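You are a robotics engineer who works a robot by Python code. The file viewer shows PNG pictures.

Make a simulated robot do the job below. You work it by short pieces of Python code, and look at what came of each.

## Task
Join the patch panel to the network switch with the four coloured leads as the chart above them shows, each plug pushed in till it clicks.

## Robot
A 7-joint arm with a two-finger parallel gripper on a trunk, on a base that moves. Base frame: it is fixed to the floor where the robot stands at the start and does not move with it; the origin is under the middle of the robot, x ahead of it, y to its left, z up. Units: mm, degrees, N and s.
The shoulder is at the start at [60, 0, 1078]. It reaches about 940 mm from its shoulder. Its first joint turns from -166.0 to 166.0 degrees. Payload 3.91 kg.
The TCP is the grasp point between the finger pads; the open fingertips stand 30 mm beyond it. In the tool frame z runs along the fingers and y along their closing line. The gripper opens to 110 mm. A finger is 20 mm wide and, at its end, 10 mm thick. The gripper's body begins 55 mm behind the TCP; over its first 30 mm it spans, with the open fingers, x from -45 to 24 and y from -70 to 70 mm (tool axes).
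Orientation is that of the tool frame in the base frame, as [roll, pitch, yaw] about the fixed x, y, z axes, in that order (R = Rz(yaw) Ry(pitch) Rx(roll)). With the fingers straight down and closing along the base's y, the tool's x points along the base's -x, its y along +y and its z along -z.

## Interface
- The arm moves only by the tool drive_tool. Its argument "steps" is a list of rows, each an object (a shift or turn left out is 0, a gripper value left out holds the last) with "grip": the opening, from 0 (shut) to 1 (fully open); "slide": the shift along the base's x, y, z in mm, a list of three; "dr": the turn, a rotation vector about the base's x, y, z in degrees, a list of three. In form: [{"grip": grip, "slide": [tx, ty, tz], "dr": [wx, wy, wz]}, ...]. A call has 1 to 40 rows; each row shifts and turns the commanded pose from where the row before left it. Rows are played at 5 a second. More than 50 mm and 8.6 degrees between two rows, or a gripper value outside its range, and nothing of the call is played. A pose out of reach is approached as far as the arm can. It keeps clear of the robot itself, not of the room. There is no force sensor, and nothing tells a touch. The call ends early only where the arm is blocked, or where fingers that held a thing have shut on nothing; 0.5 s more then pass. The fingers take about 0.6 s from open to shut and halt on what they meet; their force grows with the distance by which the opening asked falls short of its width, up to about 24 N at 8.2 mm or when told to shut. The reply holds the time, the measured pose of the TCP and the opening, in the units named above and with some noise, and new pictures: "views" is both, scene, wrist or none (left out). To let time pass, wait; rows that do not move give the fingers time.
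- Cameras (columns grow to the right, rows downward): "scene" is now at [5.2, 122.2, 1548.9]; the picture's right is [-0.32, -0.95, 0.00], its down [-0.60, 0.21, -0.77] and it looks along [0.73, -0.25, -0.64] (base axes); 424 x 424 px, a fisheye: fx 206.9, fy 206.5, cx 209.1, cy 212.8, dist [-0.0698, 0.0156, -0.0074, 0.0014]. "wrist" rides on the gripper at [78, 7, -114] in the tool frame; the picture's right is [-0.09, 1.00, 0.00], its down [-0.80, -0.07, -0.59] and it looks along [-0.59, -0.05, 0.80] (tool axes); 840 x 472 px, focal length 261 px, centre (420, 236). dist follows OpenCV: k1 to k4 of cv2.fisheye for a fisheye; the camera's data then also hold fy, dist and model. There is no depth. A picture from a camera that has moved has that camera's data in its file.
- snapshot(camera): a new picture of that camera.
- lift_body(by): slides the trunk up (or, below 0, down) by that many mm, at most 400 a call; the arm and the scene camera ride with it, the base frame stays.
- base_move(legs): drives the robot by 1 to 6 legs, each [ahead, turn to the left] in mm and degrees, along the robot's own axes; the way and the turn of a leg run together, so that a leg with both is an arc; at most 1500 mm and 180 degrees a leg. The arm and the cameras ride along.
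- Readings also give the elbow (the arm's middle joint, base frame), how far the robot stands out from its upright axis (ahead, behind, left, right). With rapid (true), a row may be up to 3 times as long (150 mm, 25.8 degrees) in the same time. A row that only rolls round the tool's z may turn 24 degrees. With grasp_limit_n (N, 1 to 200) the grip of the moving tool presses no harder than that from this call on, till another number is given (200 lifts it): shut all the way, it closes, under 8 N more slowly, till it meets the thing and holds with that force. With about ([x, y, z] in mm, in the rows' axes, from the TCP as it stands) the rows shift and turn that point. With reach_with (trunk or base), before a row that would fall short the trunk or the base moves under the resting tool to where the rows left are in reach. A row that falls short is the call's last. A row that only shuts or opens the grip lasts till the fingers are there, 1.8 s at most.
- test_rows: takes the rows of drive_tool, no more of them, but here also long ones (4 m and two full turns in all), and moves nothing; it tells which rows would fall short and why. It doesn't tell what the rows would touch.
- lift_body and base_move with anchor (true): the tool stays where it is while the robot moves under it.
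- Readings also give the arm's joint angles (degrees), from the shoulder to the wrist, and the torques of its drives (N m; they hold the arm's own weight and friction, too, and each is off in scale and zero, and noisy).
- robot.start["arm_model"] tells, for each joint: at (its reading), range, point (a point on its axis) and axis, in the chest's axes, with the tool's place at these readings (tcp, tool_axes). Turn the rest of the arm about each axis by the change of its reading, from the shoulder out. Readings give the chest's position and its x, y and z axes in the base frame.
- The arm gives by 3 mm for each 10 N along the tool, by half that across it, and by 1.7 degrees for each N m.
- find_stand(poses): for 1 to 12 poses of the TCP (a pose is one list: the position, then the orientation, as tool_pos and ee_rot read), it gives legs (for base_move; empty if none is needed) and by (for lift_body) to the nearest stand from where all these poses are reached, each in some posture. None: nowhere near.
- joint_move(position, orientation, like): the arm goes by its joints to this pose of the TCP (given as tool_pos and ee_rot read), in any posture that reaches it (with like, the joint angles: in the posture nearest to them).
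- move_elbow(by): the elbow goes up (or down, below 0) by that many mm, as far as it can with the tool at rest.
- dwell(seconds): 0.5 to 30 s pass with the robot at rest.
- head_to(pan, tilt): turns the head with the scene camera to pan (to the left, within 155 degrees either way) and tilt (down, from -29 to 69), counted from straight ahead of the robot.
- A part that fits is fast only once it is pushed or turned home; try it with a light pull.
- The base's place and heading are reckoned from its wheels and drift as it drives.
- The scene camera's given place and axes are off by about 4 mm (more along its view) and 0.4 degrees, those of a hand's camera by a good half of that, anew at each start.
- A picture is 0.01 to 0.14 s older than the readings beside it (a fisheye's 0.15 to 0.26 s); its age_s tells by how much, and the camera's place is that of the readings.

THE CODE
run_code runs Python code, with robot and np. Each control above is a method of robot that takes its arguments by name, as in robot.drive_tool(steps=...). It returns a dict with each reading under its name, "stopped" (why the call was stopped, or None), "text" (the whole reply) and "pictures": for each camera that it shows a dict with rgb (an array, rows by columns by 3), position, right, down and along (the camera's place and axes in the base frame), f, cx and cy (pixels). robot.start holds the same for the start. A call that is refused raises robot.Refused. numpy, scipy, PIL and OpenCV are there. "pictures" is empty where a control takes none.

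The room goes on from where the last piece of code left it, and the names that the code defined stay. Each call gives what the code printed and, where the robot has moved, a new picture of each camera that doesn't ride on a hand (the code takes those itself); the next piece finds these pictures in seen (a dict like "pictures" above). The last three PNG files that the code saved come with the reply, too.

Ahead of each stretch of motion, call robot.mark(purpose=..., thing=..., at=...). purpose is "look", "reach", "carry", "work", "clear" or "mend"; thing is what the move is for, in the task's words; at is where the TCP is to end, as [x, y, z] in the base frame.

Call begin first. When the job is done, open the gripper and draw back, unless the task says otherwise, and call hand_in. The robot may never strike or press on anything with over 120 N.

Request:
begin()

```text
The code runs in /workdir/runs/start0.
t: 0.0
tool_pos: [430.2, -182.6, 1147.3]
ee_rot: [-180.0, -0.1, 179.9]
opening: 109.7
joint angles: [23.9, 5.8, -2.5, 106.8, 0.3, 67.4, -26.6]
joint torques: [-1.15, -16.81, 0.58, -4.97, 0.14, 0.18, -0.04]
elbow: [130.7, -31.8, 1451.7]
trunk travel left (down, up): [-523.0, 87.0]
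robot x, y, heading: [1.7, -1.4, -0.2]
stands out: [484.0, 250.0, 258.0, 258.0]
chest position: [0.0, -0.3, 1077.6]
chest axes: [[1.0, 0.0, 0.0], [0.0, 1.0, 0.0], [0.0, 0.0, 1.0]]
head pan, tilt: [-18.8, 39.6]
at 0 s; pictures: scene
```

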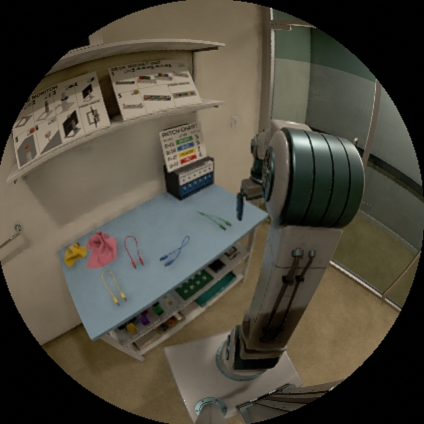

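```python
import numpy as np, cv2
from PIL import Image
s=robot.start
for k,v in s.items():
    if k not in('pictures',): print(k, v)
for c,p in s['pictures'].items():
    print(c,{k:(v if k!='rgb' else v.shape) for k,v in p.items()})
def save(img,name,scale=1,crop=None):
    if crop is not None: img=img[crop[1]:crop[3],crop[0]:crop[2]]
    if scale!=1: img=cv2.resize(np.ascontiguousarray(img),None,fx=scale,fy=scale,interpolation=cv2.INTER_CUBIC)
    Image.fromarray(np.clip(img,0,255).astype(np.uint8)).save(name)
save(s['pictures']['scene']['rgb'],'a.png',4,(40,100,290,350))
w=robot.snapshot(camera='wrist')
print(w.keys())
p=w['pictures']['wrist'];print({k:(v if k!='rgb' else v.shape) for k,v in p.items()})
save(p['rgb'],'b.png')
```

```text
stopped None
text t: 0.0
tool_pos: [430.2, -182.6, 1147.3]
ee_rot: [-180.0, -0.1, 179.9]
opening: 109.7
joint angles: [23.9, 5.8, -2.5, 106.8, 0.3, 67.4, -26.6]
joint torques: [-1.15, -16.81, 0.58, -4.97, 0.14, 0.18, -0.04]
elbow: [130.7, -31.8, 1451.7]
trunk travel left (down, up): [-523.0, 87.0]
robot x, y, heading: [1.7, -1.4, -0.2]
stands out: [484.0, 250.0, 258.0, 258.0]
chest position: [0.0, -0.3, 1077.6]
chest axes: [[1.0, 0.0, 0.0], [0.0, 1.0, 0.0], [0.0, 0.0, 1.0]]
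head pan, tilt: [-18.8, 39.6]
t 0.0
tool_pos [430.2, -182.6, 1147.3]
ee_rot [-180.0, -0.1, 179.9]
opening 109.7
joint angles [23.9, 5.8, -2.5, 106.8, 0.3, 67.4, -26.6]
joint torques [-1.15, -16.81, 0.58, -4.97, 0.14, 0.18, -0.04]
elbow [130.7, -31.8, 1451.7]
trunk travel left (down, up) [-523.0, 87.0]
robot x, y, heading [1.7, -1.4, -0.2]
stands out [484.0, 250.0, 258.0, 258.0]
chest position [0.0, -0.3, 1077.6]
chest axes [[1.0, 0.0, 0.0], [0.0, 1.0, 0.0], [0.0, 0.0, 1.0]]
head pan, tilt [-18.8, 39.6]
arm_model {'at': [23.95, 5.83, -2.53, 106.83, 0.25, 67.37, -26.59], 'range': [[-164.0, 164.0], [-84.0, 118.0], [-147.0, 147.0], [2.0, 147.0], [-164.0, 164.0], [-115.0, 115.0], [-172.0, 172.0]], 'point': [[60.0, 0.0, -159.9], [60.0, 0.0, 0.1], [70.5, -4.7, 113.5], [128.9, -32.5, 374.3], [234.4, -85.1, 366.0], [430.8, -183.3, 274.4], [430.8, -183.3, 204.4]], 'axis': [[0.0, 0.0, -1.0], [0.4059, 0.9139, 0.0], [0.0927, -0.0412, 0.9948], [0.4457, 0.8952, -0.0045], [0.8254, -0.4129, -0.385], [0.4472, 0.8944, -0.0004], [-0.0004, -0.0002, -1.0]], 'slides': [False, False, False, False, False, False, False], 'tcp': [430.8, -183.4, 69.4], 'tool_axes': [[-1.0, -0.0003, 0.0004], [-0.0003, 1.0, -0.0002], [-0.0004, -0.0002, -1.0]]}
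scene {'position': array([   5.2,  122.2, 1548.9]), 'right': array([-0.322 , -0.9467,  0.    ]), 'down': array([-0.6036,  0.2053, -0.7704]), 'along': array([ 0.7294, -0.2481, -0.6376]), 'f': 206.9, 'cx': 209.1, 'cy': 212.8, 'fy': 206.5, 'dist': array([-0.0698,  0.0156, -0.0074,  0.0014]), 'model': 'fisheye', 'age_s': 0.241, 'rgb': (424, 424, 3)}
wrist {'position': array([ 353.1, -176.5, 1260.3]), 'right': array([ 8.820e-02,  9.962e-01, -9.000e-04]), 'down': array([ 0.8012, -0.0704,  0.5942]), 'along': array([ 0.5918, -0.0531, -0.8043]), 'f': 260.8, 'cx': 420.0, 'cy': 236.0, 'age_s': 0.029, 'rgb': (472, 840, 3)}
dict_keys(['stopped', 'text', 'taken', 'pictures'])
{'position': array([ 353.1, -176.5, 1260.3]), 'right': array([ 8.820e-02,  9.962e-01, -9.000e-04]), 'down': array([ 0.8012, -0.0704,  0.5942]), 'along': array([ 0.5918, -0.0531, -0.8043]), 'f': 260.8, 'cx': 420.0, 'cy': 236.0, 'age_s': 0.029, 'rgb': (472, 840, 3)}
at 0 s; pictures: a.png, b.png
```

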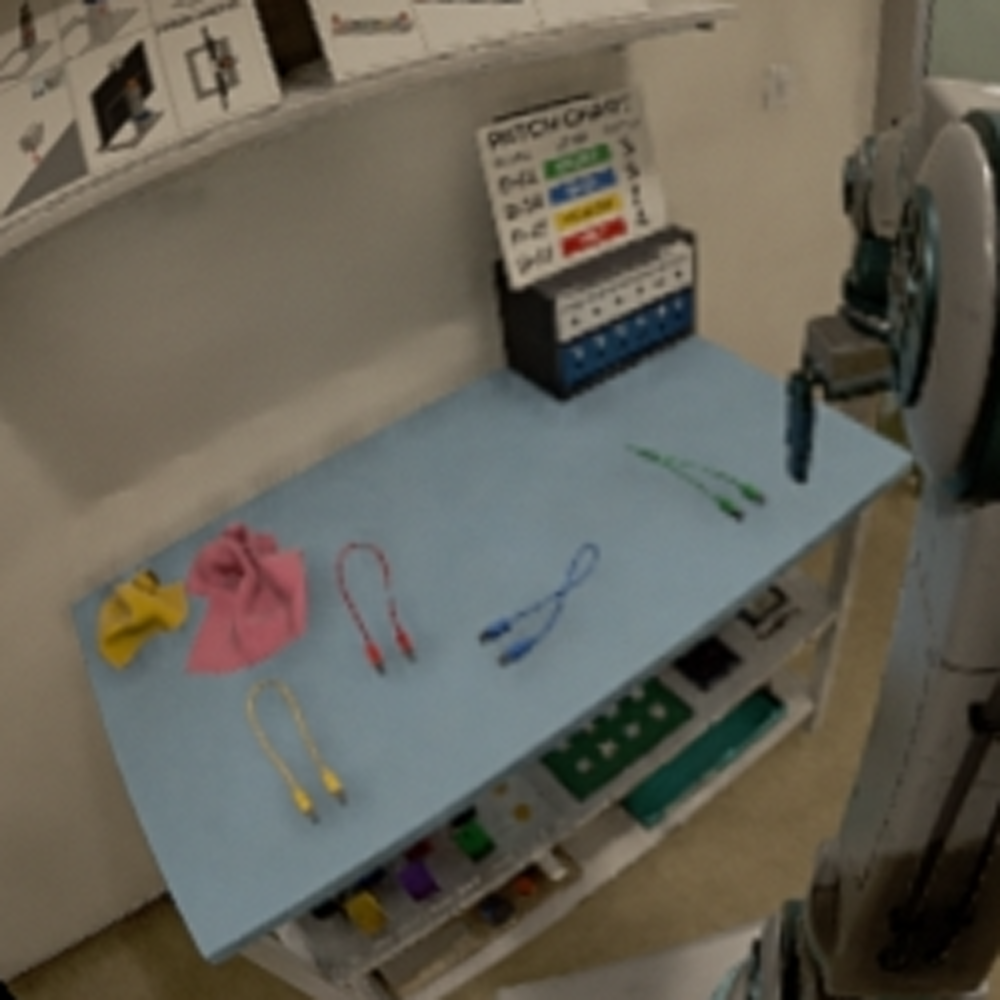

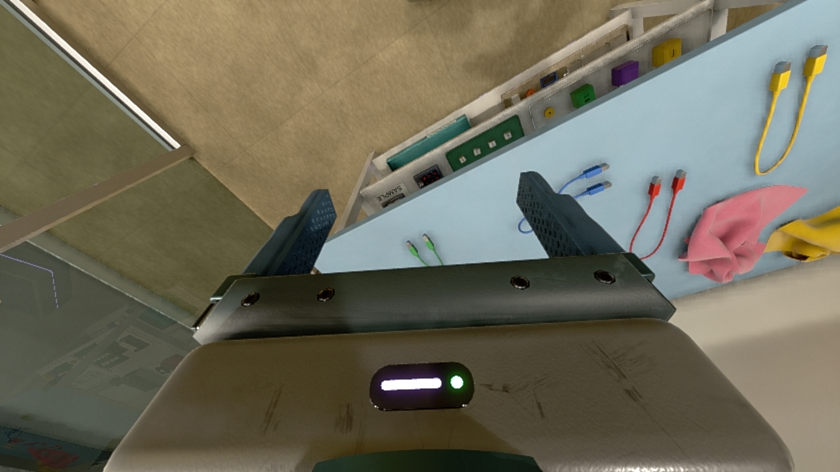

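```python
from scipy.spatial.transform import Rotation as Rot
np.set_printoptions(precision=2,suppress=True,linewidth=160)
def cam_R(p):
    M=np.stack([p['right'],p['down'],p['along']],1).astype(float)
    U,_,Vt=np.linalg.svd(M); return U@Vt
def ray(p,u,v):
    if p.get('model')=='fisheye':
        K=np.array([[p['f'],0,p['cx']],[0,p['fy'],p['cy']],[0,0,1.]])
        x,y=cv2.fisheye.undistortPoints(np.array([[[u,v]]],float),K,np.array(p['dist'],float))[0,0]
    else:
        x=(u-p['cx'])/p['f']; y=(v-p['cy'])/p['f']
    d=cam_R(p)@np.array([x,y,1.]); return d/np.linalg.norm(d)
def proj(p,P):
    P=np.atleast_2d(np.array(P,float)); c=(P-p['position'])@cam_R(p)
    if p.get('model')=='fisheye':
        r=np.hypot(c[:,0],c[:,1]); th=np.arctan2(r,c[:,2]); k=p['dist']
        td=th*(1+k[0]*th**2+k[1]*th**4+k[2]*th**6+k[3]*th**8)
        s_=td/np.maximum(r,1e-9)
        return np.stack([p['cx']+p['f']*c[:,0]*s_,p['cy']+p['fy']*c[:,1]*s_],1)
    return np.stack([p['cx']+p['f']*c[:,0]/c[:,2],p['cy']+p['f']*c[:,1]/c[:,2]],1)
def onz(p,u,v,z):
    d=ray(p,u,v); return p['position']+d*(z-p['position'][2])/d[2]
def tri(obs):
    A=np.zeros((3,3));b=np.zeros(3)
    for p,u,v in obs:
        d=ray(p,u,v);M=np.eye(3)-np.outer(d,d);A+=M;b+=M@p['position']
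    X=np.linalg.solve(A,b)
    return X,[ (proj(p,X)[0]-[u,v]).round(1) for p,u,v in obs]
def avg(cam,n=6):
    ps=[robot.snapshot(camera=cam)['pictures'][cam] for i in range(n)]
    q=dict(ps[-1]); q['rgb']=np.mean([a['rgb'].astype(np.float32) for a in ps],0)
    for k in('position','right','down','along'): q[k]=np.mean([a[k] for a in ps],0)
    return q
S0=avg('scene',8); W0=avg('wrist',6)
save(S0['rgb'],'a.png',10,(150,115,230,205))
save(W0['rgb'],'b.png',3,(390,30,840,280))
save(S0['rgb'],'c.png',7,(90,195,240,315))
```

```text
at 0 s; pictures: a.png, b.png, c.png
```

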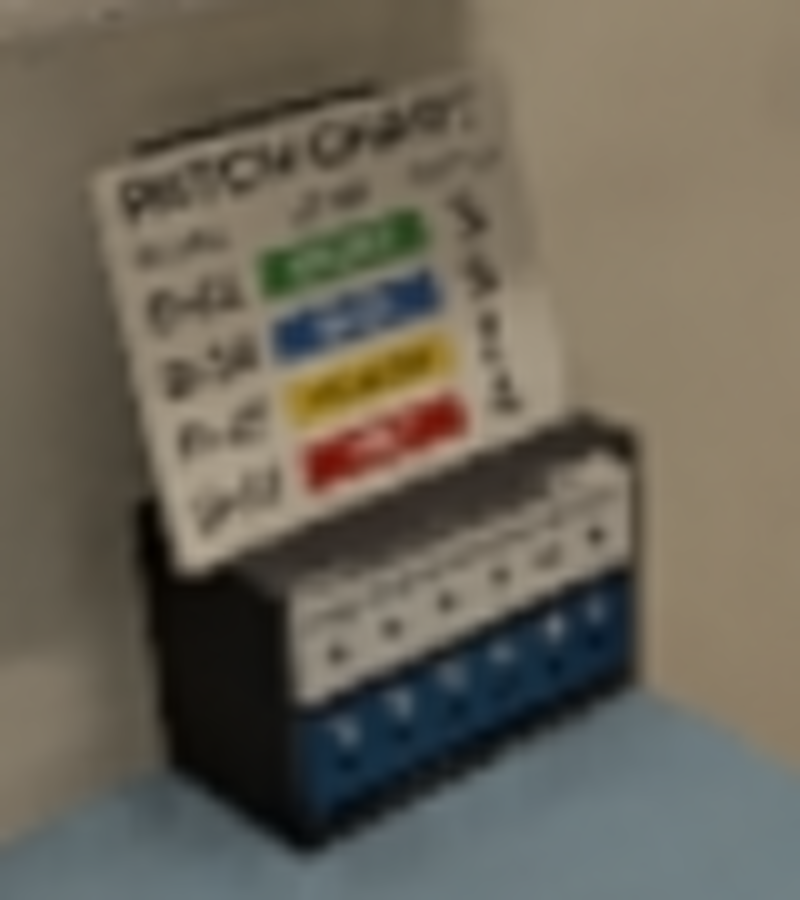

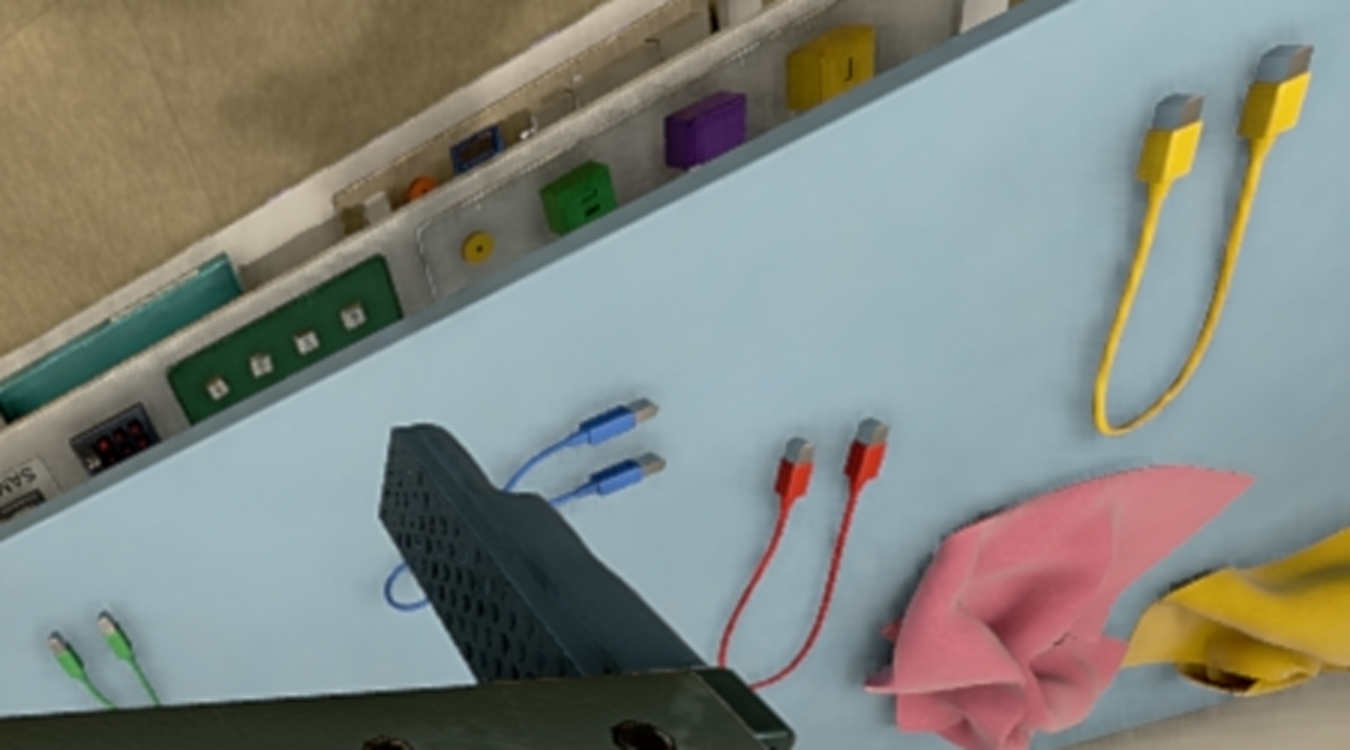

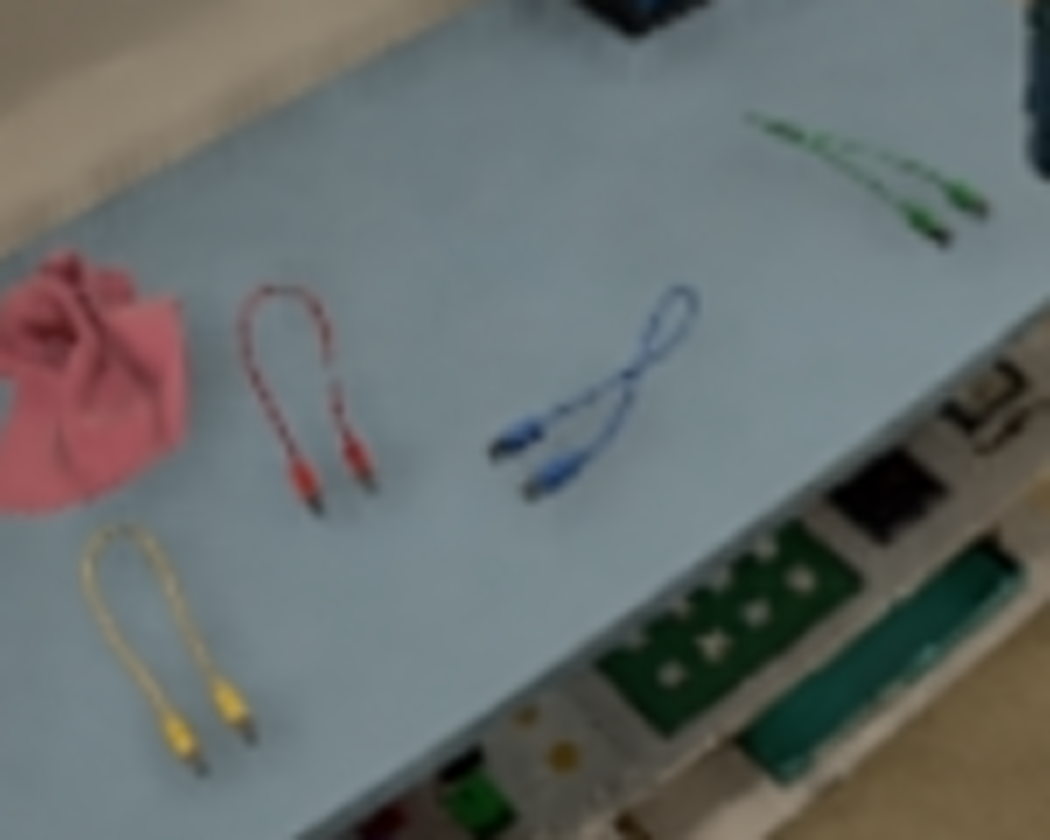

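```python
def un(X,Y,sc,o): return ((X+.5)/sc-.5+o[0],(Y+.5)/sc-.5+o[1])
pairs={'y1':((180,740),(1275,105)),'y2':((230,705),(1172,150)),'r1':((305,482),(866,460)),'r2':((357,460),(795,478)),
'b1':((555,477),(608,425)),'b2':((520,438),(617,477)),'g1':((925,220),(118,643)),'g2':((963,197),(68,660))}
PL={}
for k,(a,b) in pairs.items():
    X,e=tri([(S0,*un(*a,7,(90,195))),(W0,*un(*b,3,(390,30)))]);PL[k]=X;print(k,X,e)
zt=np.mean([v[2] for v in PL.values()])-8
for n,(X,Y) in dict(FL=(212,957),FR=(912,457),BL=(70,605),rackFL=(562,398),rackFR=(697,333),rackBL=(508,365)).items():
    print(n,onz(S0,*un(X,Y,4,(40,100)),zt))
```

```text
y1 [429.14 383.03 816.54] [array([0.4, 0.5]), array([0.8, 1.7])]
y2 [445.19 346.26 818.93] [array([0.5, 0.8]), array([1.2, 2.4])]
r1 [604.64 280.65 817.49] [array([0.4, 0.8]), array([0.9, 2.1])]
r2 [613.91 243.02 817.31] [array([0.5, 0.9]), array([1. , 2.3])]
b1 [567.58 116.75 815.76] [array([0.5, 0.7]), array([0.9, 1.9])]
b2 [603.7  132.6  816.65] [array([0.5, 0.8]), array([1. , 2.2])]
g1 [ 701.52 -185.91  827.62] [array([0.7, 1. ]), array([1.2, 2.7])]
g2 [ 716.66 -222.78  825.41] [array([0.8, 1.1]), array([1.4, 2.9])]
FL [264.86 512.61 811.46]
FR [ 731.44 -479.72  811.46]
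BL [804.66 769.5  811.46]
rackFL [1031.07  -38.78  811.46]
rackFR [1143.24 -299.43  811.46]
rackBL [1153.29   26.75  811.46]
at 0 s; pictures: none, as the robot has not moved
```

```python
def ortho(p,O,ex,ey,xr,yr,res):
    xs=np.arange(xr[0],xr[1],res);ys=np.arange(yr[0],yr[1],res)
    X,Y=np.meshgrid(xs,ys)
    P=np.array(O,float)+X[...,None]*np.array(ex,float)+Y[...,None]*np.array(ey,float)
    uv=proj(p,P.reshape(-1,3)).reshape(X.shape+(2,)).astype(np.float32)
    return cv2.remap(p['rgb'].astype(np.float32),uv[...,0],uv[...,1],cv2.INTER_CUBIC)
save(S0['rgb'],'a.png',2.5)
for z in (150,200,250,300):
    print(z,[onz(S0,u,v,z) for u,v in [(164.5,348),(301,384),(232,331),(186,410)]])
h=np.radians(25.2);eX=np.array([np.cos(h),np.sin(h),0]);eY=np.array([-np.sin(h),np.cos(h),0]);O=np.array([265,513,0.])
for u,v in [(141,361),(243,285)]:
    P=onz(S0,u,v,0);print(P,(P-O)@eX,(P-O)@eY)
save(ortho(S0,O+[0,0,815],-eY,-eX,(-50,1200),(-700,50),1),'b.png')
```

```text
150 [array([359.21, 316.11, 150.  ]), array([-273.56, -424.57,  150.  ]), array([ 351.57, -161.15,  150.  ]), array([-141.11,  320.99,  150.  ])]
200 [array([346.56, 309.18, 200.  ]), array([-263.59, -405.02,  200.  ]), array([ 339.19, -151.02,  200.  ]), array([-135.88,  313.89,  200.  ])]
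250 [array([333.91, 302.25, 250.  ]), array([-253.63, -385.48,  250.  ]), array([ 326.81, -140.9 ,  250.  ]), array([-130.65,  306.78,  250.  ])]
300 [array([321.25, 295.32, 300.  ]), array([-243.67, -365.94,  300.  ]), array([ 314.43, -130.77,  300.  ]), array([-125.42,  299.68,  300.  ])]
[317.61 544.65   0.  ] 61.08004482333283 6.241709199346701
[ 756.53 -442.18    0.  ] 38.057964921048146 -1073.55717355216
at 0 s; pictures: a.png, b.png
```

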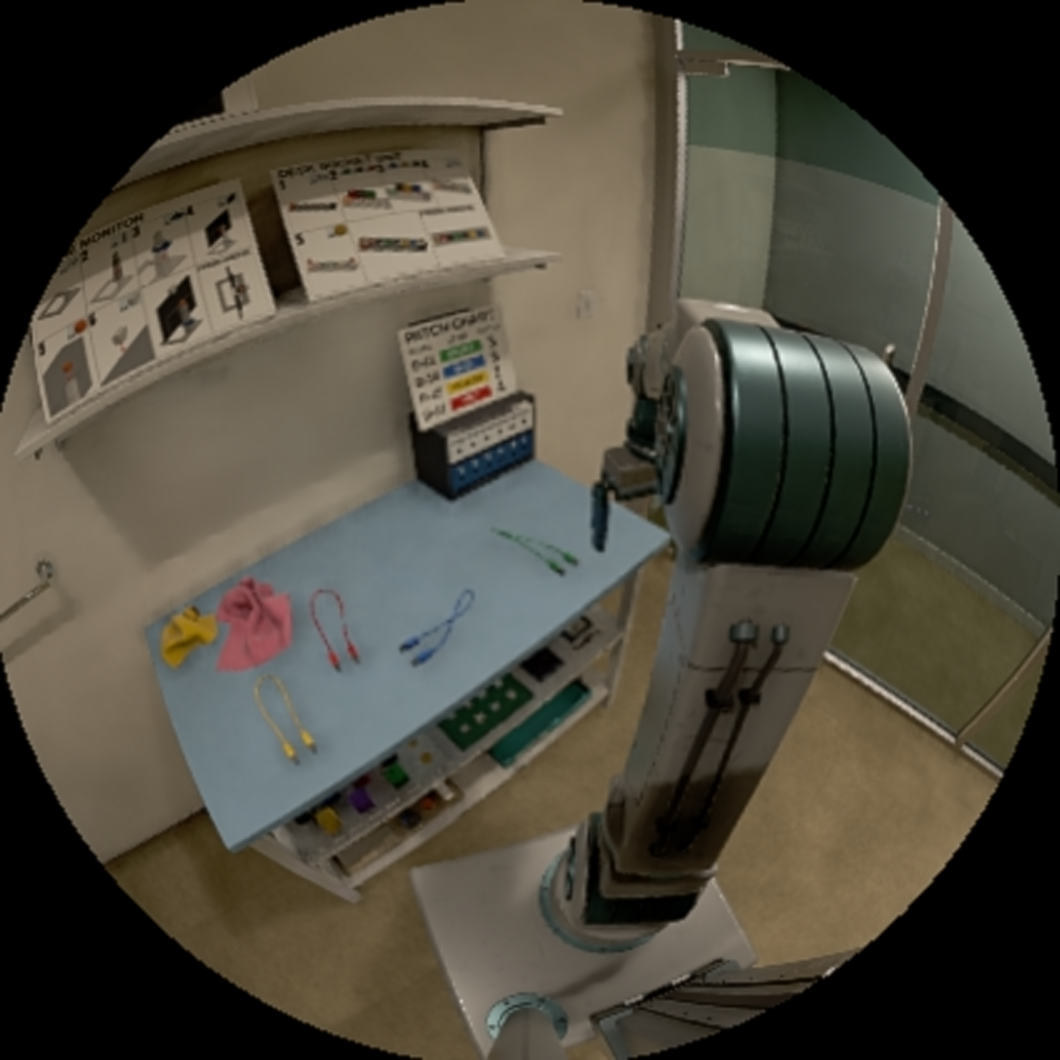

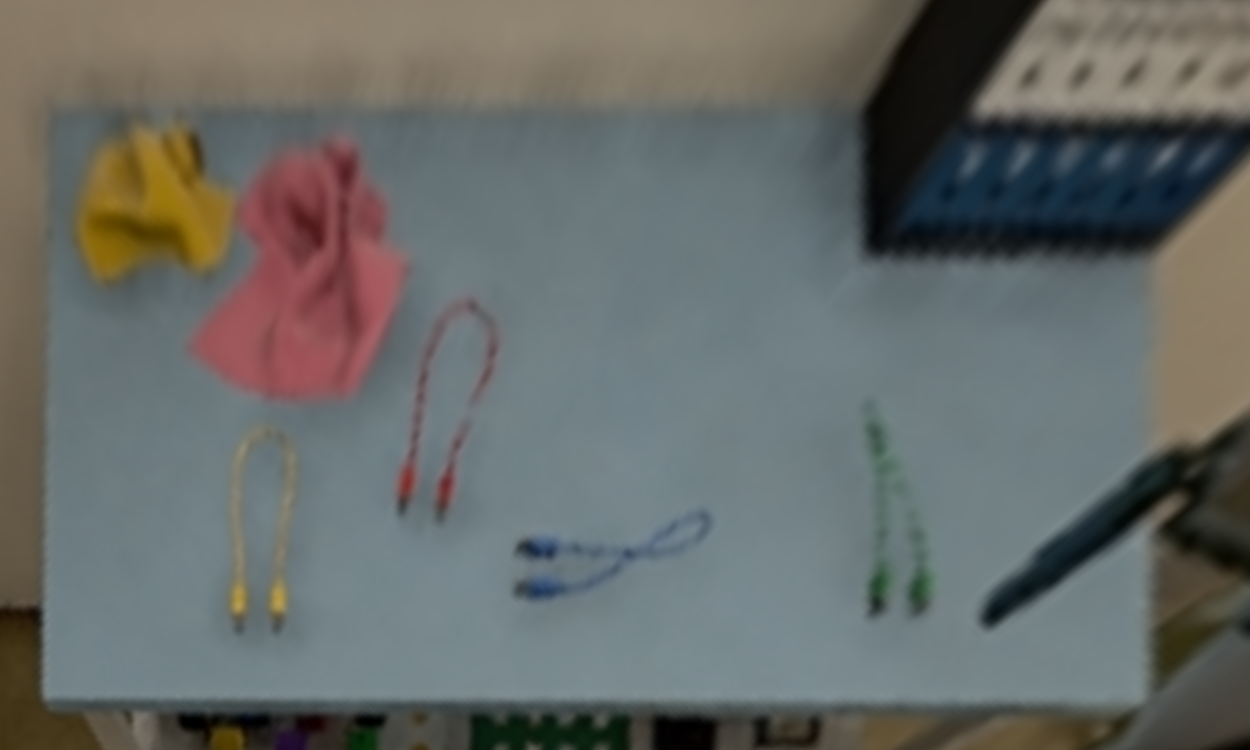

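```python
from scipy.optimize import least_squares
AM=robot.start['arm_model']
q0=np.array(AM['at']);rng=np.array(AM['range']);AP=np.array(AM['point']);AX=np.array(AM['axis']);AX/=np.linalg.norm(AX,axis=1)[:,None]
def fk(q):
    p=np.array(AM['tcp']);R=np.array(AM['tool_axes']).T;el=AP[3].copy()
    for i in range(6,-1,-1):
        Ri=Rot.from_rotvec(AX[i]*np.radians(q[i]-q0[i])).as_matrix()
        p=AP[i]+Ri@(p-AP[i]);R=Ri@R
        if i<3: el=AP[i]+Ri@(el-AP[i])
    return p,R,el
def ik(p,R,qs,w=0.02):
    def f(q):
        a,B,_=fk(q);return np.r_[a-p,300*Rot.from_matrix(B@R.T).as_rotvec(),w*(q-qs)]
    r=least_squares(f,np.clip(qs,rng[:,0]+.1,rng[:,1]-.1),bounds=(rng[:,0],rng[:,1]))
    return r.x,np.linalg.norm(r.fun[:6])
def Rg(yaw,th):
    # plug nose along yaw; fingers lean th towards the nose; camera on the cable side
    c,s_=np.cos(np.radians(yaw)),np.sin(np.radians(yaw));n=np.array([c,s_,0]);y=np.array([-s_,c,0])
    t=np.radians(th);z=n*np.sin(t)-np.array([0,0,1])*np.cos(t)
    return np.stack([np.cross(y,z),y,z],1)
tg={'Y2':([100,-228,838],180),'R2':([210,-395,838],170),'B':([112,-492,838],90),'G':([118,-830,838],175),
 'low1':([425,-860,880],0),'low6':([425,-1075,880],0),'up6':([425,-1075,950],0),'up1':([425,-860,950],0)}
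for Ys in(-720,-780,-820):
  for zc in (1078,):
    print(Ys,zc)
    for k,(p,yaw) in tg.items():
        pc=np.array(p)-[-285,Ys,zc];az=np.degrees(np.arctan2(pc[1],pc[0]-60))
        j7=((az-yaw)+180)%360-180
        q,e=ik(pc,Rg(yaw,28),np.array([-az,50,0,80,0,50,np.clip(j7,-170,170)]));print('  ',k,q.round(0),round(e,1))
```

```text
-720 1078
   Y2 [ -43.   64.   11.   67.   12.   69. -136.] 0.0
   R2 [ -24.   59.   10.   78.   10.   66. -145.] 0.0
   B [ 13.  46.  39. 132.  -9.   2. -67.] 0.0
   G [ 12.  43.  -4. 115.  -3.  50. 172.] 0.0
   low1 [ 21.  49.   9.  90.   1.  14. -17.] 0.0
   low6 [ 40.  61.  14.  64.   7.  32. -41.] 0.0
   up6 [ 39.  55.  12.  64.   8.  38. -40.] 0.0
   up1 [ 20.  43.   8.  89.   4.  22. -18.] 0.0
-780 1078
   Y2 [ -48.   72.   11.   48.   12.   77. -131.] 0.0
   R2 [ -29.   63.   11.   68.   11.   70. -140.] 0.0
   B [  2.  46.  37. 127.  -8.   1. -59.] 0.0
   G [  1.  43.  -8. 117.   6.  49. 172.] 0.0
   low1 [ 12.  48.   6.  93.   1.  12. -10.] 0.0
   low6 [ 36.  57.  14.  74.   5.  25. -35.] 0.0
   up6 [ 35.  51.  12.  74.   7.  32. -35.] 0.0
   up1 [ 12.  41.   5.  92.   2.  20. -10.] 0.0
-820 1078
   Y2 [ -52.   83.   11.   25.   11.   89. -127.] 0.1
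   R2 [ -32.   67.   11.   59.   11.   73. -137.] 0.0
   B [ -5.  47.  35. 123.  -7.   2. -55.] 0.0
   G [   9.   43.    8.  118.   -6.   48. -172.] 0.0
   low1 [ 6. 47.  3. 94.  0. 11. -5.] 0.0
   low6 [ 33.  54.  14.  80.   4.  22. -31.] 0.0
   up6 [ 32.  48.  12.  79.   6.  28. -31.] 0.0
   up1 [ 6. 40.  3. 93.  1. 19. -5.] 0.0
at 0 s; pictures: none, as the robot has not moved
```

```python
G=[onz(S0,u/2.5,v/2.5,0) for u,v in[(960,745),(830,657)]]
print([((P-O)@eX,(P-O)@eY) for P in G])
assert max((P-O)@eY for P in G)<-1300
endb=O+eX*-285+eY*-740
robot.mark(purpose='reach',thing='the coloured leads on the bench',at=list(endb+eX*429+eY*-180+[0,0,1147]))
r=robot.base_move(legs=[[0,-64.6],[215,0],[272,90]])
print(r['text'])
S1=avg('scene',8);W1=avg('wrist',4)
save(S1['rgb'],'a.png',2.5);save(W1['rgb'],'b.png',1.5)
```

```text
[(np.float64(-1377.2428186638513), np.float64(-1893.1704929184466)), (np.float64(-543.4005085418531), np.float64(-1898.0276526679947))]
t: 8.3
tool_pos: [785.5, -271.1, 1146.4]
ee_rot: [180.0, 0.1, -155.1]
opening: 109.7
joint angles: [23.9, 5.8, -2.5, 107.0, 0.2, 67.3, -26.5]
joint torques: [-0.73, -17.49, 0.42, -4.98, 0.23, 0.15, -0.08]
elbow: [449.0, -260.2, 1450.2]
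trunk travel left (down, up): [-523.0, 87.0]
robot x, y, heading: [315.2, -284.8, 24.8]
stands out: [483.0, 258.0, 258.0, 258.0]
chest position: [317.2, -286.1, 1078.1]
chest axes: [[0.9072, 0.4207, 0.0001], [-0.4207, 0.9072, 0.0], [-0.0001, -0.0001, 1.0]]
head pan, tilt: [-18.8, 39.6]
cut short: leg 3
at 8 s; pictures: scene, a.png, b.png
```

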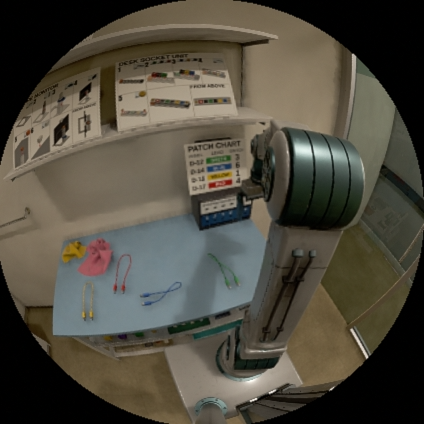

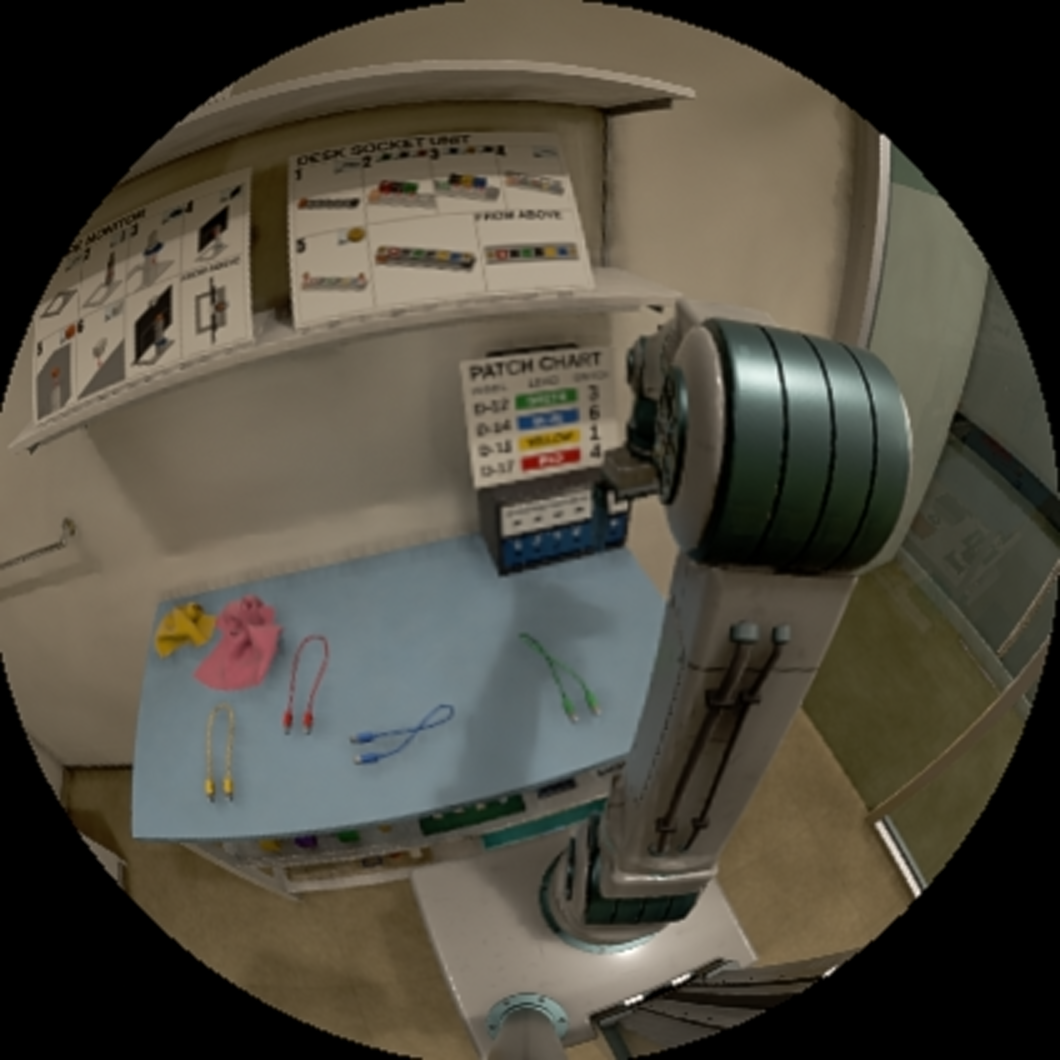

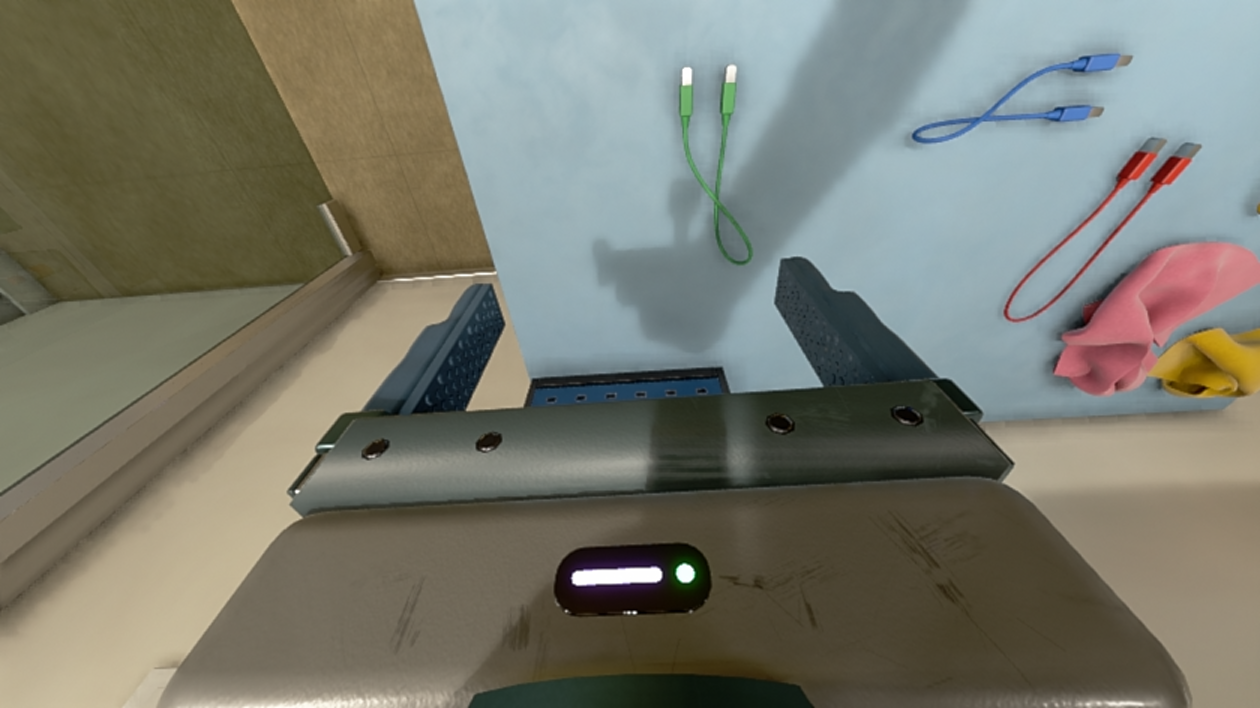

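```python
print({k:v for k,v in r.items() if k not in('pictures','text')})
S1=avg('scene',16)
save(S1['rgb'],'a.png',10,(178,132,258,235))
save(W1['rgb'],'b.png',5,(400,30,560,190))
save(S1['rgb'],'c.png',6,(70,240,260,380))
```

```text
{'stopped': None, 't': 8.3, 'tool_pos': [785.5, -271.1, 1146.4], 'ee_rot': [180.0, 0.1, -155.1], 'opening': 109.7, 'joint angles': [23.9, 5.8, -2.5, 107.0, 0.2, 67.3, -26.5], 'joint torques': [-0.73, -17.49, 0.42, -4.98, 0.23, 0.15, -0.08], 'elbow': [449.0, -260.2, 1450.2], 'trunk travel left (down, up)': [-523.0, 87.0], 'robot x, y, heading': [315.2, -284.8, 24.8], 'stands out': [483.0, 258.0, 258.0, 258.0], 'chest position': [317.2, -286.1, 1078.1], 'chest axes': [[0.9072, 0.4207, 0.0001], [-0.4207, 0.9072, 0.0], [-0.0001, -0.0001, 1.0]], 'head pan, tilt': [-18.8, 39.6], 'cut short': 'leg 3'}
at 8 s; pictures: a.png, b.png, c.png
```

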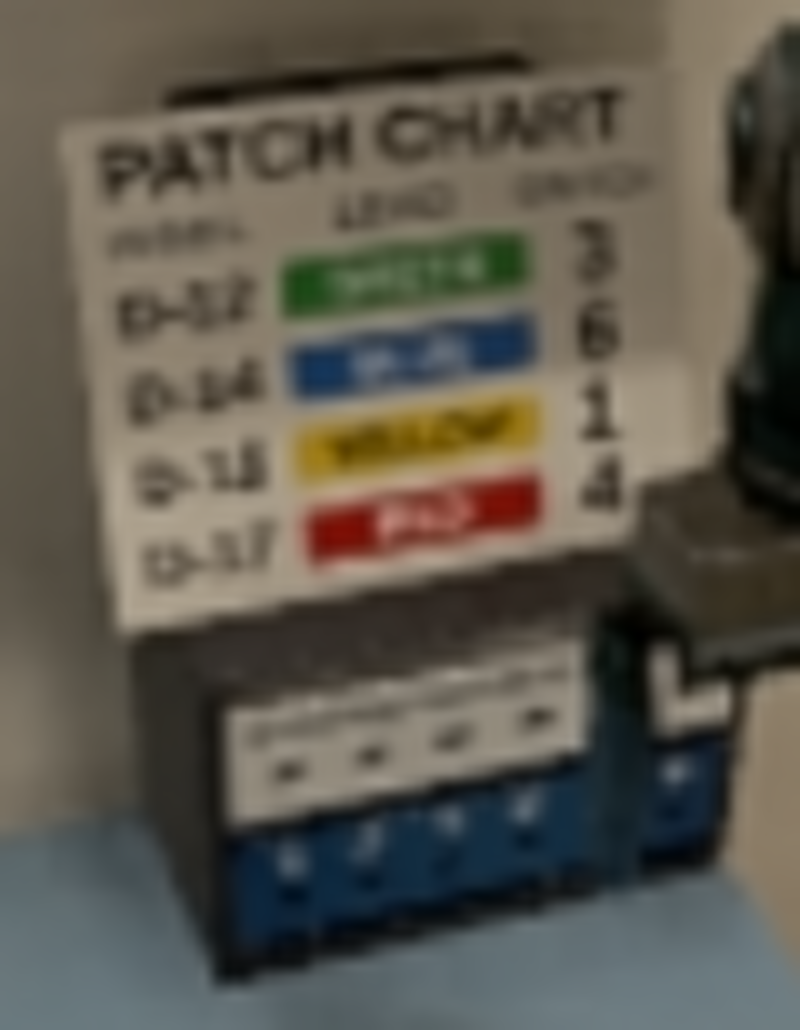

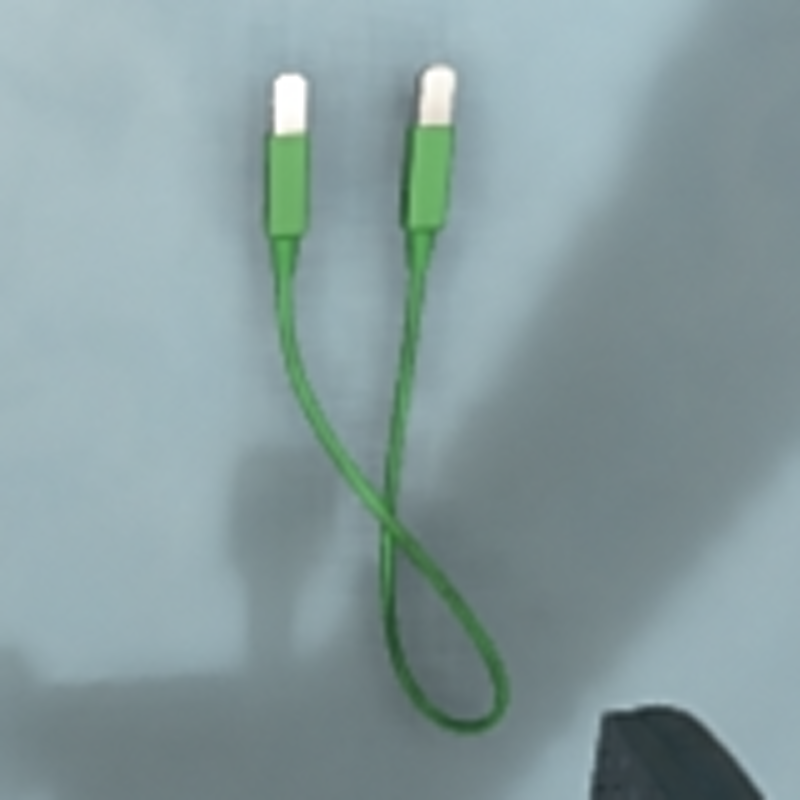

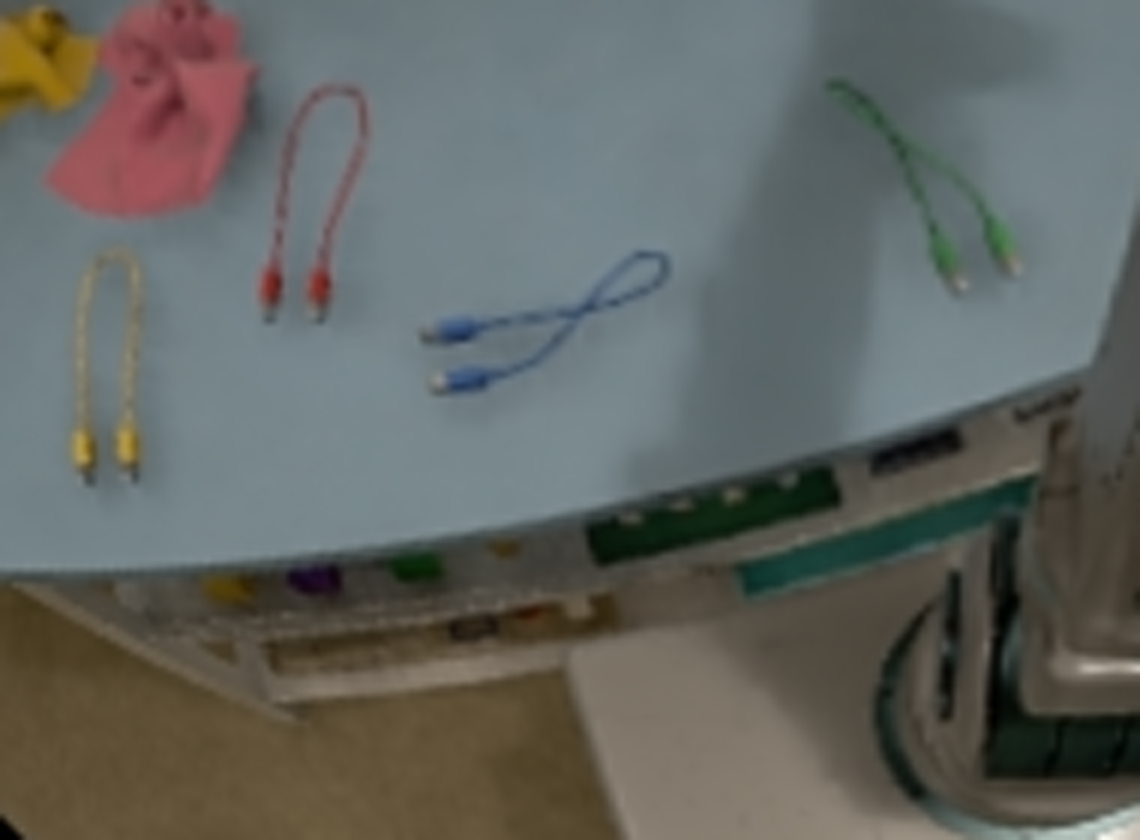

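```python
RT=np.stack([eX,eY,[0,0,1]],1)
def toT(P): return (np.array(P,float)-O)@RT
def toB(P): return O+RT@np.array(P,float)
def camT(p):
    q=dict(p);q['position']=toT(p['position'])
    for k in('right','down','along'): q[k]=np.array(p[k])@RT
    return q
def shot(cam='wrist',n=4): return camT(avg(cam,n))
for i in range(4):
    a=robot.snapshot(camera='wrist');p=a['pictures']['wrist'];print(p['position'],p['along']*100,p['right']*100)
print(a['text'])
S1t,W1t=camT(S1),camT(W1)
pairs={'g1':((943,255),(728,103)),'g2':((997,238),(686,103)),'b1':((467,380),(1102,62)),'b2':((458,331),(1073,113)),'r2':((319,287),(1138,165)),'r1':((271,286),(1172,170))}
for k,(a,b) in pairs.items():
    X,e=tri([(S1t,*un(*a,6,(70,240))),(W1t,*un(*b,1.5,(0,0)))]);PL[k]=X;print(k,X,e)
save(W1['rgb'],'a.png',8,(340,235,500,280))
save(W1['rgb'],'b.png',3,(220,150,660,300))
```

```text
[ 711.6 -296.5 1260.6] [ 55.89  20.05 -80.47] [-33.87  94.09  -0.09]
[ 711.6 -296.5 1260.6] [ 55.89  20.05 -80.47] [-33.87  94.09  -0.09]
[ 711.6 -296.5 1260.6] [ 55.89  20.05 -80.47] [-33.87  94.09  -0.09]
[ 711.6 -296.5 1260.6] [ 55.89  20.05 -80.47] [-33.87  94.09  -0.09]
taken
g1 [  97.42 -833.39  827.06] [array([0.4, 0.2]), array([0.9, 1.1])]
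g2 [  94.   -872.25  831.69] [array([0.6, 0.3]), array([1.5, 1.6])]
b1 [  97.16 -503.05  824.68] [array([0.1, 0.2]), array([0.3, 0.6])]
b2 [ 136.88 -503.48  822.13] [array([0.2, 0.3]), array([0.5, 0.9])]
r2 [ 193.55 -406.93  820.16] [array([0.4, 0.6]), array([0.9, 1.8])]
r1 [ 201.69 -369.08  820.44] [array([0.4, 0.6]), array([0.8, 1.7])]
at 8 s; pictures: a.png, b.png
```

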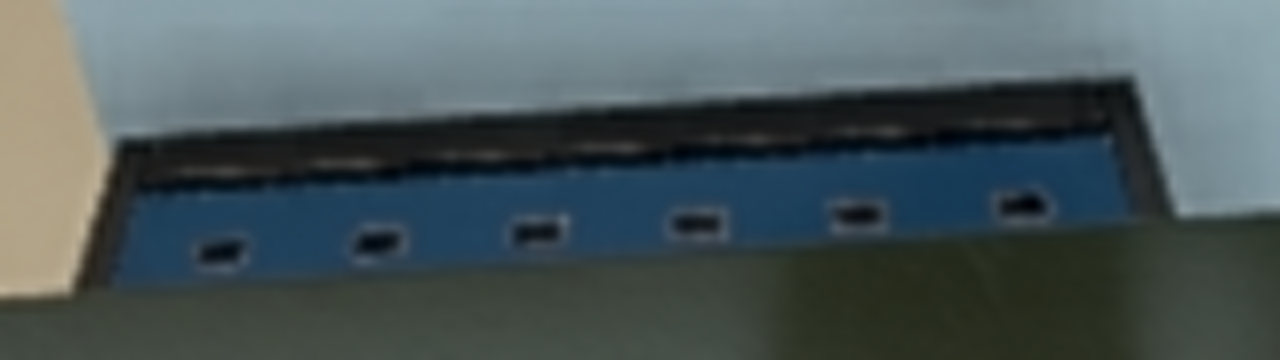

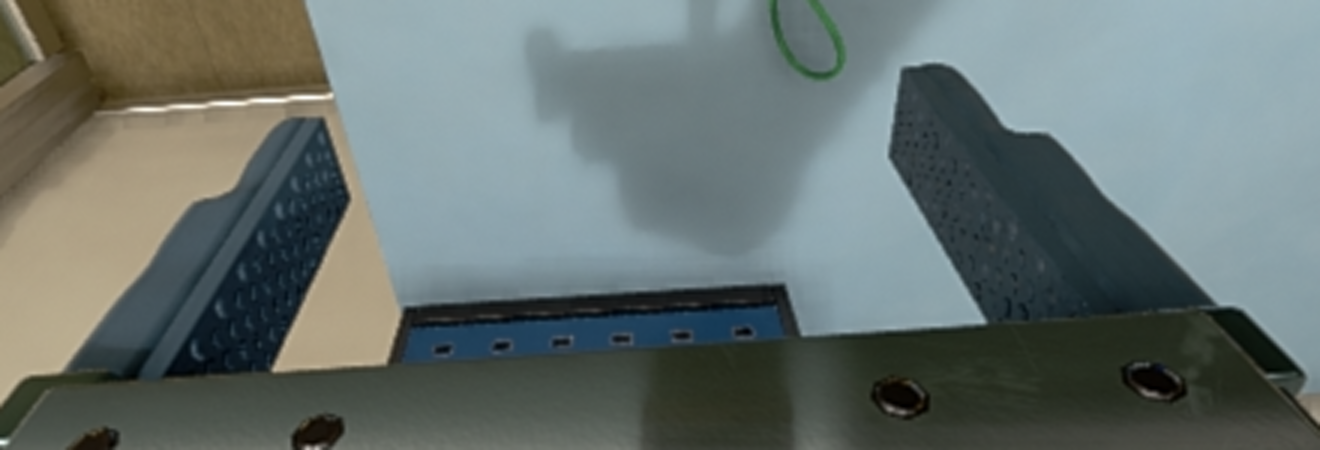

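```python
def poseT(r):
    return toT(r['tool_pos']),RT.T@Rot.from_euler('xyz',r['ee_rot'],degrees=True).as_matrix()
for rr,pp in((robot.start,camT(W0)),(r,W1t)):
    p,R=poseT(rr);print((pp['position']-p)@R);print(100*R.T@cam_R(pp))
p,R=poseT(r)
def camTool(pp,p,R):
    q=dict(pp);q['position']=(pp['position']-p)@R
    for k in('right','down','along'): q[k]=pp[k]@R
    return q
Wt=camTool(W1t,p,R)
def onpl(p,u,v,ax,val):
    d=ray(p,u,v); return p['position']+d*(val-p['position'][ax])/d[ax]
for X,Y,y in[(322,118,-54.85),(350,198,-54.85),(270,372,-54.85),(160,377,-54.85),(902,68,54.85),(890,157,54.85),(985,322,54.85)]:
    print(onpl(Wt,*un(X,Y,3,(220,150)),1,y))
for z in(810,820):
    print([onz(W1t,*un(X,Y,8,(340,235)),z) for X,Y in[(118,141),(1132,77)]])
for X,Y in[(222,252),(378,242),(537,232),(697,224),(858,215),(1021,205)][::-1]:
    print(onpl(W1t,*un(X,Y,8,(340,235)),0,450))
for X,Y in[(290,73),(289,133),(287,238),(439,65),(435,125),(425,230)]:
    print(onz(W1t,*un(X,Y,5,(400,30)),828))
```

```text
[  77.31    5.97 -112.87]
[[ -8.64 -80.03 -59.33]
 [ 99.63  -6.9   -5.21]
 [  0.07 -59.56  80.33]]
[  77.53    8.08 -114.34]
[[ -8.89 -80.25 -59.  ]
 [ 99.6   -7.1   -5.35]
 [  0.1  -59.24  80.57]]
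[ 11.78 -54.85  30.64]
[ -7.9  -54.85  31.47]
[ -9.15 -54.85 -20.99]
[ 11.05 -54.85 -42.35]
[19.8  54.85 13.8 ]
[ 2.64 54.85 13.3 ]
[  1.51  54.85 -31.76]
[array([  421.71, -1105.78,   810.  ]), array([ 425.25, -822.8 ,  810.  ])]
[array([  413.67, -1101.72,   820.  ]), array([ 417.14, -825.01,  820.  ])]
[ 450.   -855.9   831.51]
[ 450.   -900.5   830.97]
[ 450.   -945.01  830.07]
[ 450.   -989.76  828.77]
[  450.   -1034.69   828.32]
[  450.   -1079.2    827.95]
[  64.83 -873.04  828.  ]
[  78.06 -873.43  828.  ]
[ 102.7  -874.22  828.  ]
[  66.84 -833.5   828.  ]
[  80.   -833.82  828.  ]
[ 104.43 -835.25  828.  ]
at 8 s; pictures: none, as the robot has not moved
```

```python
from scipy.interpolate import PchipInterpolator
p_,R_=poseT(r)
CMD=dict(s=np.r_[p_,-0.3,0.0,0.0],g=1.0)   # x,y,z,yaw,lean,roll in the bench frame
def Rs(s):
    n=np.array([np.cos(np.radians(s[3])),np.sin(np.radians(s[3])),0])
    return Rot.from_rotvec(n*np.radians(s[5])).as_matrix()@Rg(s[3],s[4])
LOG=[]
def plan(wps,g=None,v=42,w=8.0,ease=True,gspan=(0,1)):
    S=[CMD['s'].copy()]
    for a in wps:
        a=list(a);S.append(np.r_[a,S[-1][len(a):]])
    S=np.array(S,float)
    def cost(a,b): return max(np.linalg.norm(a[:3]-b[:3])/v,np.linalg.norm(a[3:]-b[3:])/w,1e-6)
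    t=np.r_[0,np.cumsum([cost(S[i],S[i+1]) for i in range(len(S)-1)])]
    f=PchipInterpolator(t,S);tt=np.linspace(0,t[-1],600);D=f(tt)
    c=np.r_[0,np.cumsum([cost(D[i],D[i+1]) for i in range(len(D)-1)])]
    n=1
    while True:
        wt=np.array([min(1,(i+1)/2.5,(n-i)/2.5) for i in range(n)]) if ease else np.ones(n)
        if wt.sum()>=c[-1]: break
        n+=1
    P=f(np.interp(np.cumsum(wt)/wt.sum()*c[-1],c,tt))
    g0=CMD['g'];g=g0 if g is None else g
    gs=g0+(g-g0)*np.clip((np.arange(1,n+1)/n-gspan[0])/(gspan[1]-gspan[0]),0,1)
    return [(P[i],float(gs[i])) for i in range(n)]
def rows_of(path):
    rows=[];s=CMD['s']
    for a,g in path:
        rows.append(dict(grip=round(g,4),slide=[float(x) for x in RT@(a[:3]-s[:3])],dr=[float(x) for x in RT@Rot.from_matrix(Rs(a)@Rs(s).T).as_rotvec(degrees=True)]));s=a
    return rows
def report(r,quiet=False):
    p,R=poseT(r);e=p-CMD['s'][:3];er=Rot.from_matrix(R@Rs(CMD['s']).T).as_rotvec(degrees=True)
    LOG.append((CMD['s'].copy(),{k:v for k,v in r.items() if k!='pictures'}))
    if not quiet: print('t',r['t'],'cmd',CMD['s'],'err',e,er,'open',r['opening'],'\n   q',r['joint angles'],'tau',r['joint torques'],'stop',r['stopped'],{k:v for k,v in r.items() if k not in robot.start})
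def run(path,**kw):
    global last
    for i in range(0,len(path),40):
        part=path[i:i+40]
        last=robot.drive_tool(steps=rows_of(part),**kw)
        CMD['s']=part[-1][0].copy();CMD['g']=part[-1][1];report(last)
        if last['stopped']: print(last['text']);raise RuntimeError('stopped')
    return last
def test(path): print(len(path),robot.test_rows(steps=rows_of(path[::-1][::(len(path)+39)//40][::-1]))['text'])
def mark(purpose,thing,s): robot.mark(purpose=purpose,thing=thing,at=[float(x) for x in toB(np.array(s[:3],float))])
V={}
def view(name,n=4):
    p=shot('wrist',n);p['cmd']=CMD['s'].copy();p['read']=poseT(last);p['q']=last['joint angles'];V[name]=p;return p
last=r;view('w1')
pa=plan([[118,-836,925,-182.7,28]],g=30/110,gspan=(.3,1))
test(pa)
```

```text
25 every row is in reach
at 8 s; pictures: scene
```

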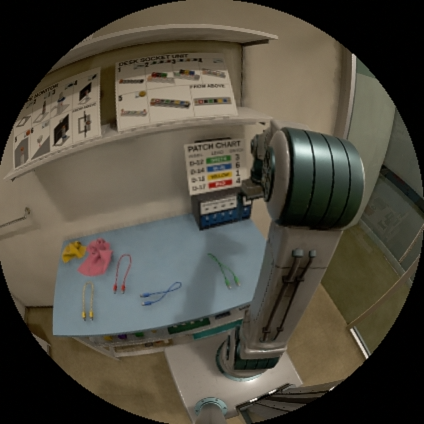

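```python
pa=plan([[133,-915,1085,-24,28],[118,-836,925,-182.7,28]],g=30/110,gspan=(.35,1))
test(pa)
mark('reach','green lead, first plug',[105,-834,850])
for i,(a,b) in enumerate([(0,6),(6,15),(15,len(pa))]):
    run(pa[a:b]);p=view('a%d'%i);save(p['rgb'][:300][::-1,::-1],'abc'[i]+'.png',2)
```

```text
27 every row is in reach
t 10.0 cmd [ 132.67 -913.56 1080.85  -26.37   28.      0.  ] err [1.06 0.41 0.75] [ 0.03 -0.13  0.01] open 109.7 
   q [25.2, -3.6, 1.4, 133.9, -2.5, 21.6, 4.3] tau [-1.14, -12.26, 0.31, -4.98, 0.26, -0.26, -0.05] stop None {"joints allow a turn about the tool's z of": [170.0, -180.0]}
t 12.2 cmd [ 124.71 -875.55  984.45  -96.02   28.      0.  ] err [-1.13 -0.22  0.45] [ 0.21  0.07 -0.03] open 84.6 
   q [14.3, 16.0, 10.3, 129.7, -45.4, 45.6, 127.1] tau [-0.55, -19.04, 0.97, -3.58, -0.25, 0.37, -0.05] stop None {"joints allow a turn about the tool's z of": [50.0, -320.0]}
t 14.9 cmd [ 118.  -836.   925.  -182.7   28.     0. ] err [-0.67  0.75  0.  ] [ 0.26 -0.01  0.06] open 29.9 
   q [7.0, 32.4, -5.8, 115.0, -1.7, 60.4, 170.8] tau [-0.4, -25.53, 0.31, -3.06, -0.01, 0.66, -0.09] stop None {"joints allow a turn about the tool's z of": [70.0, -360.0]}
at 15 s; pictures: scene, a.png, b.png, c.png
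```

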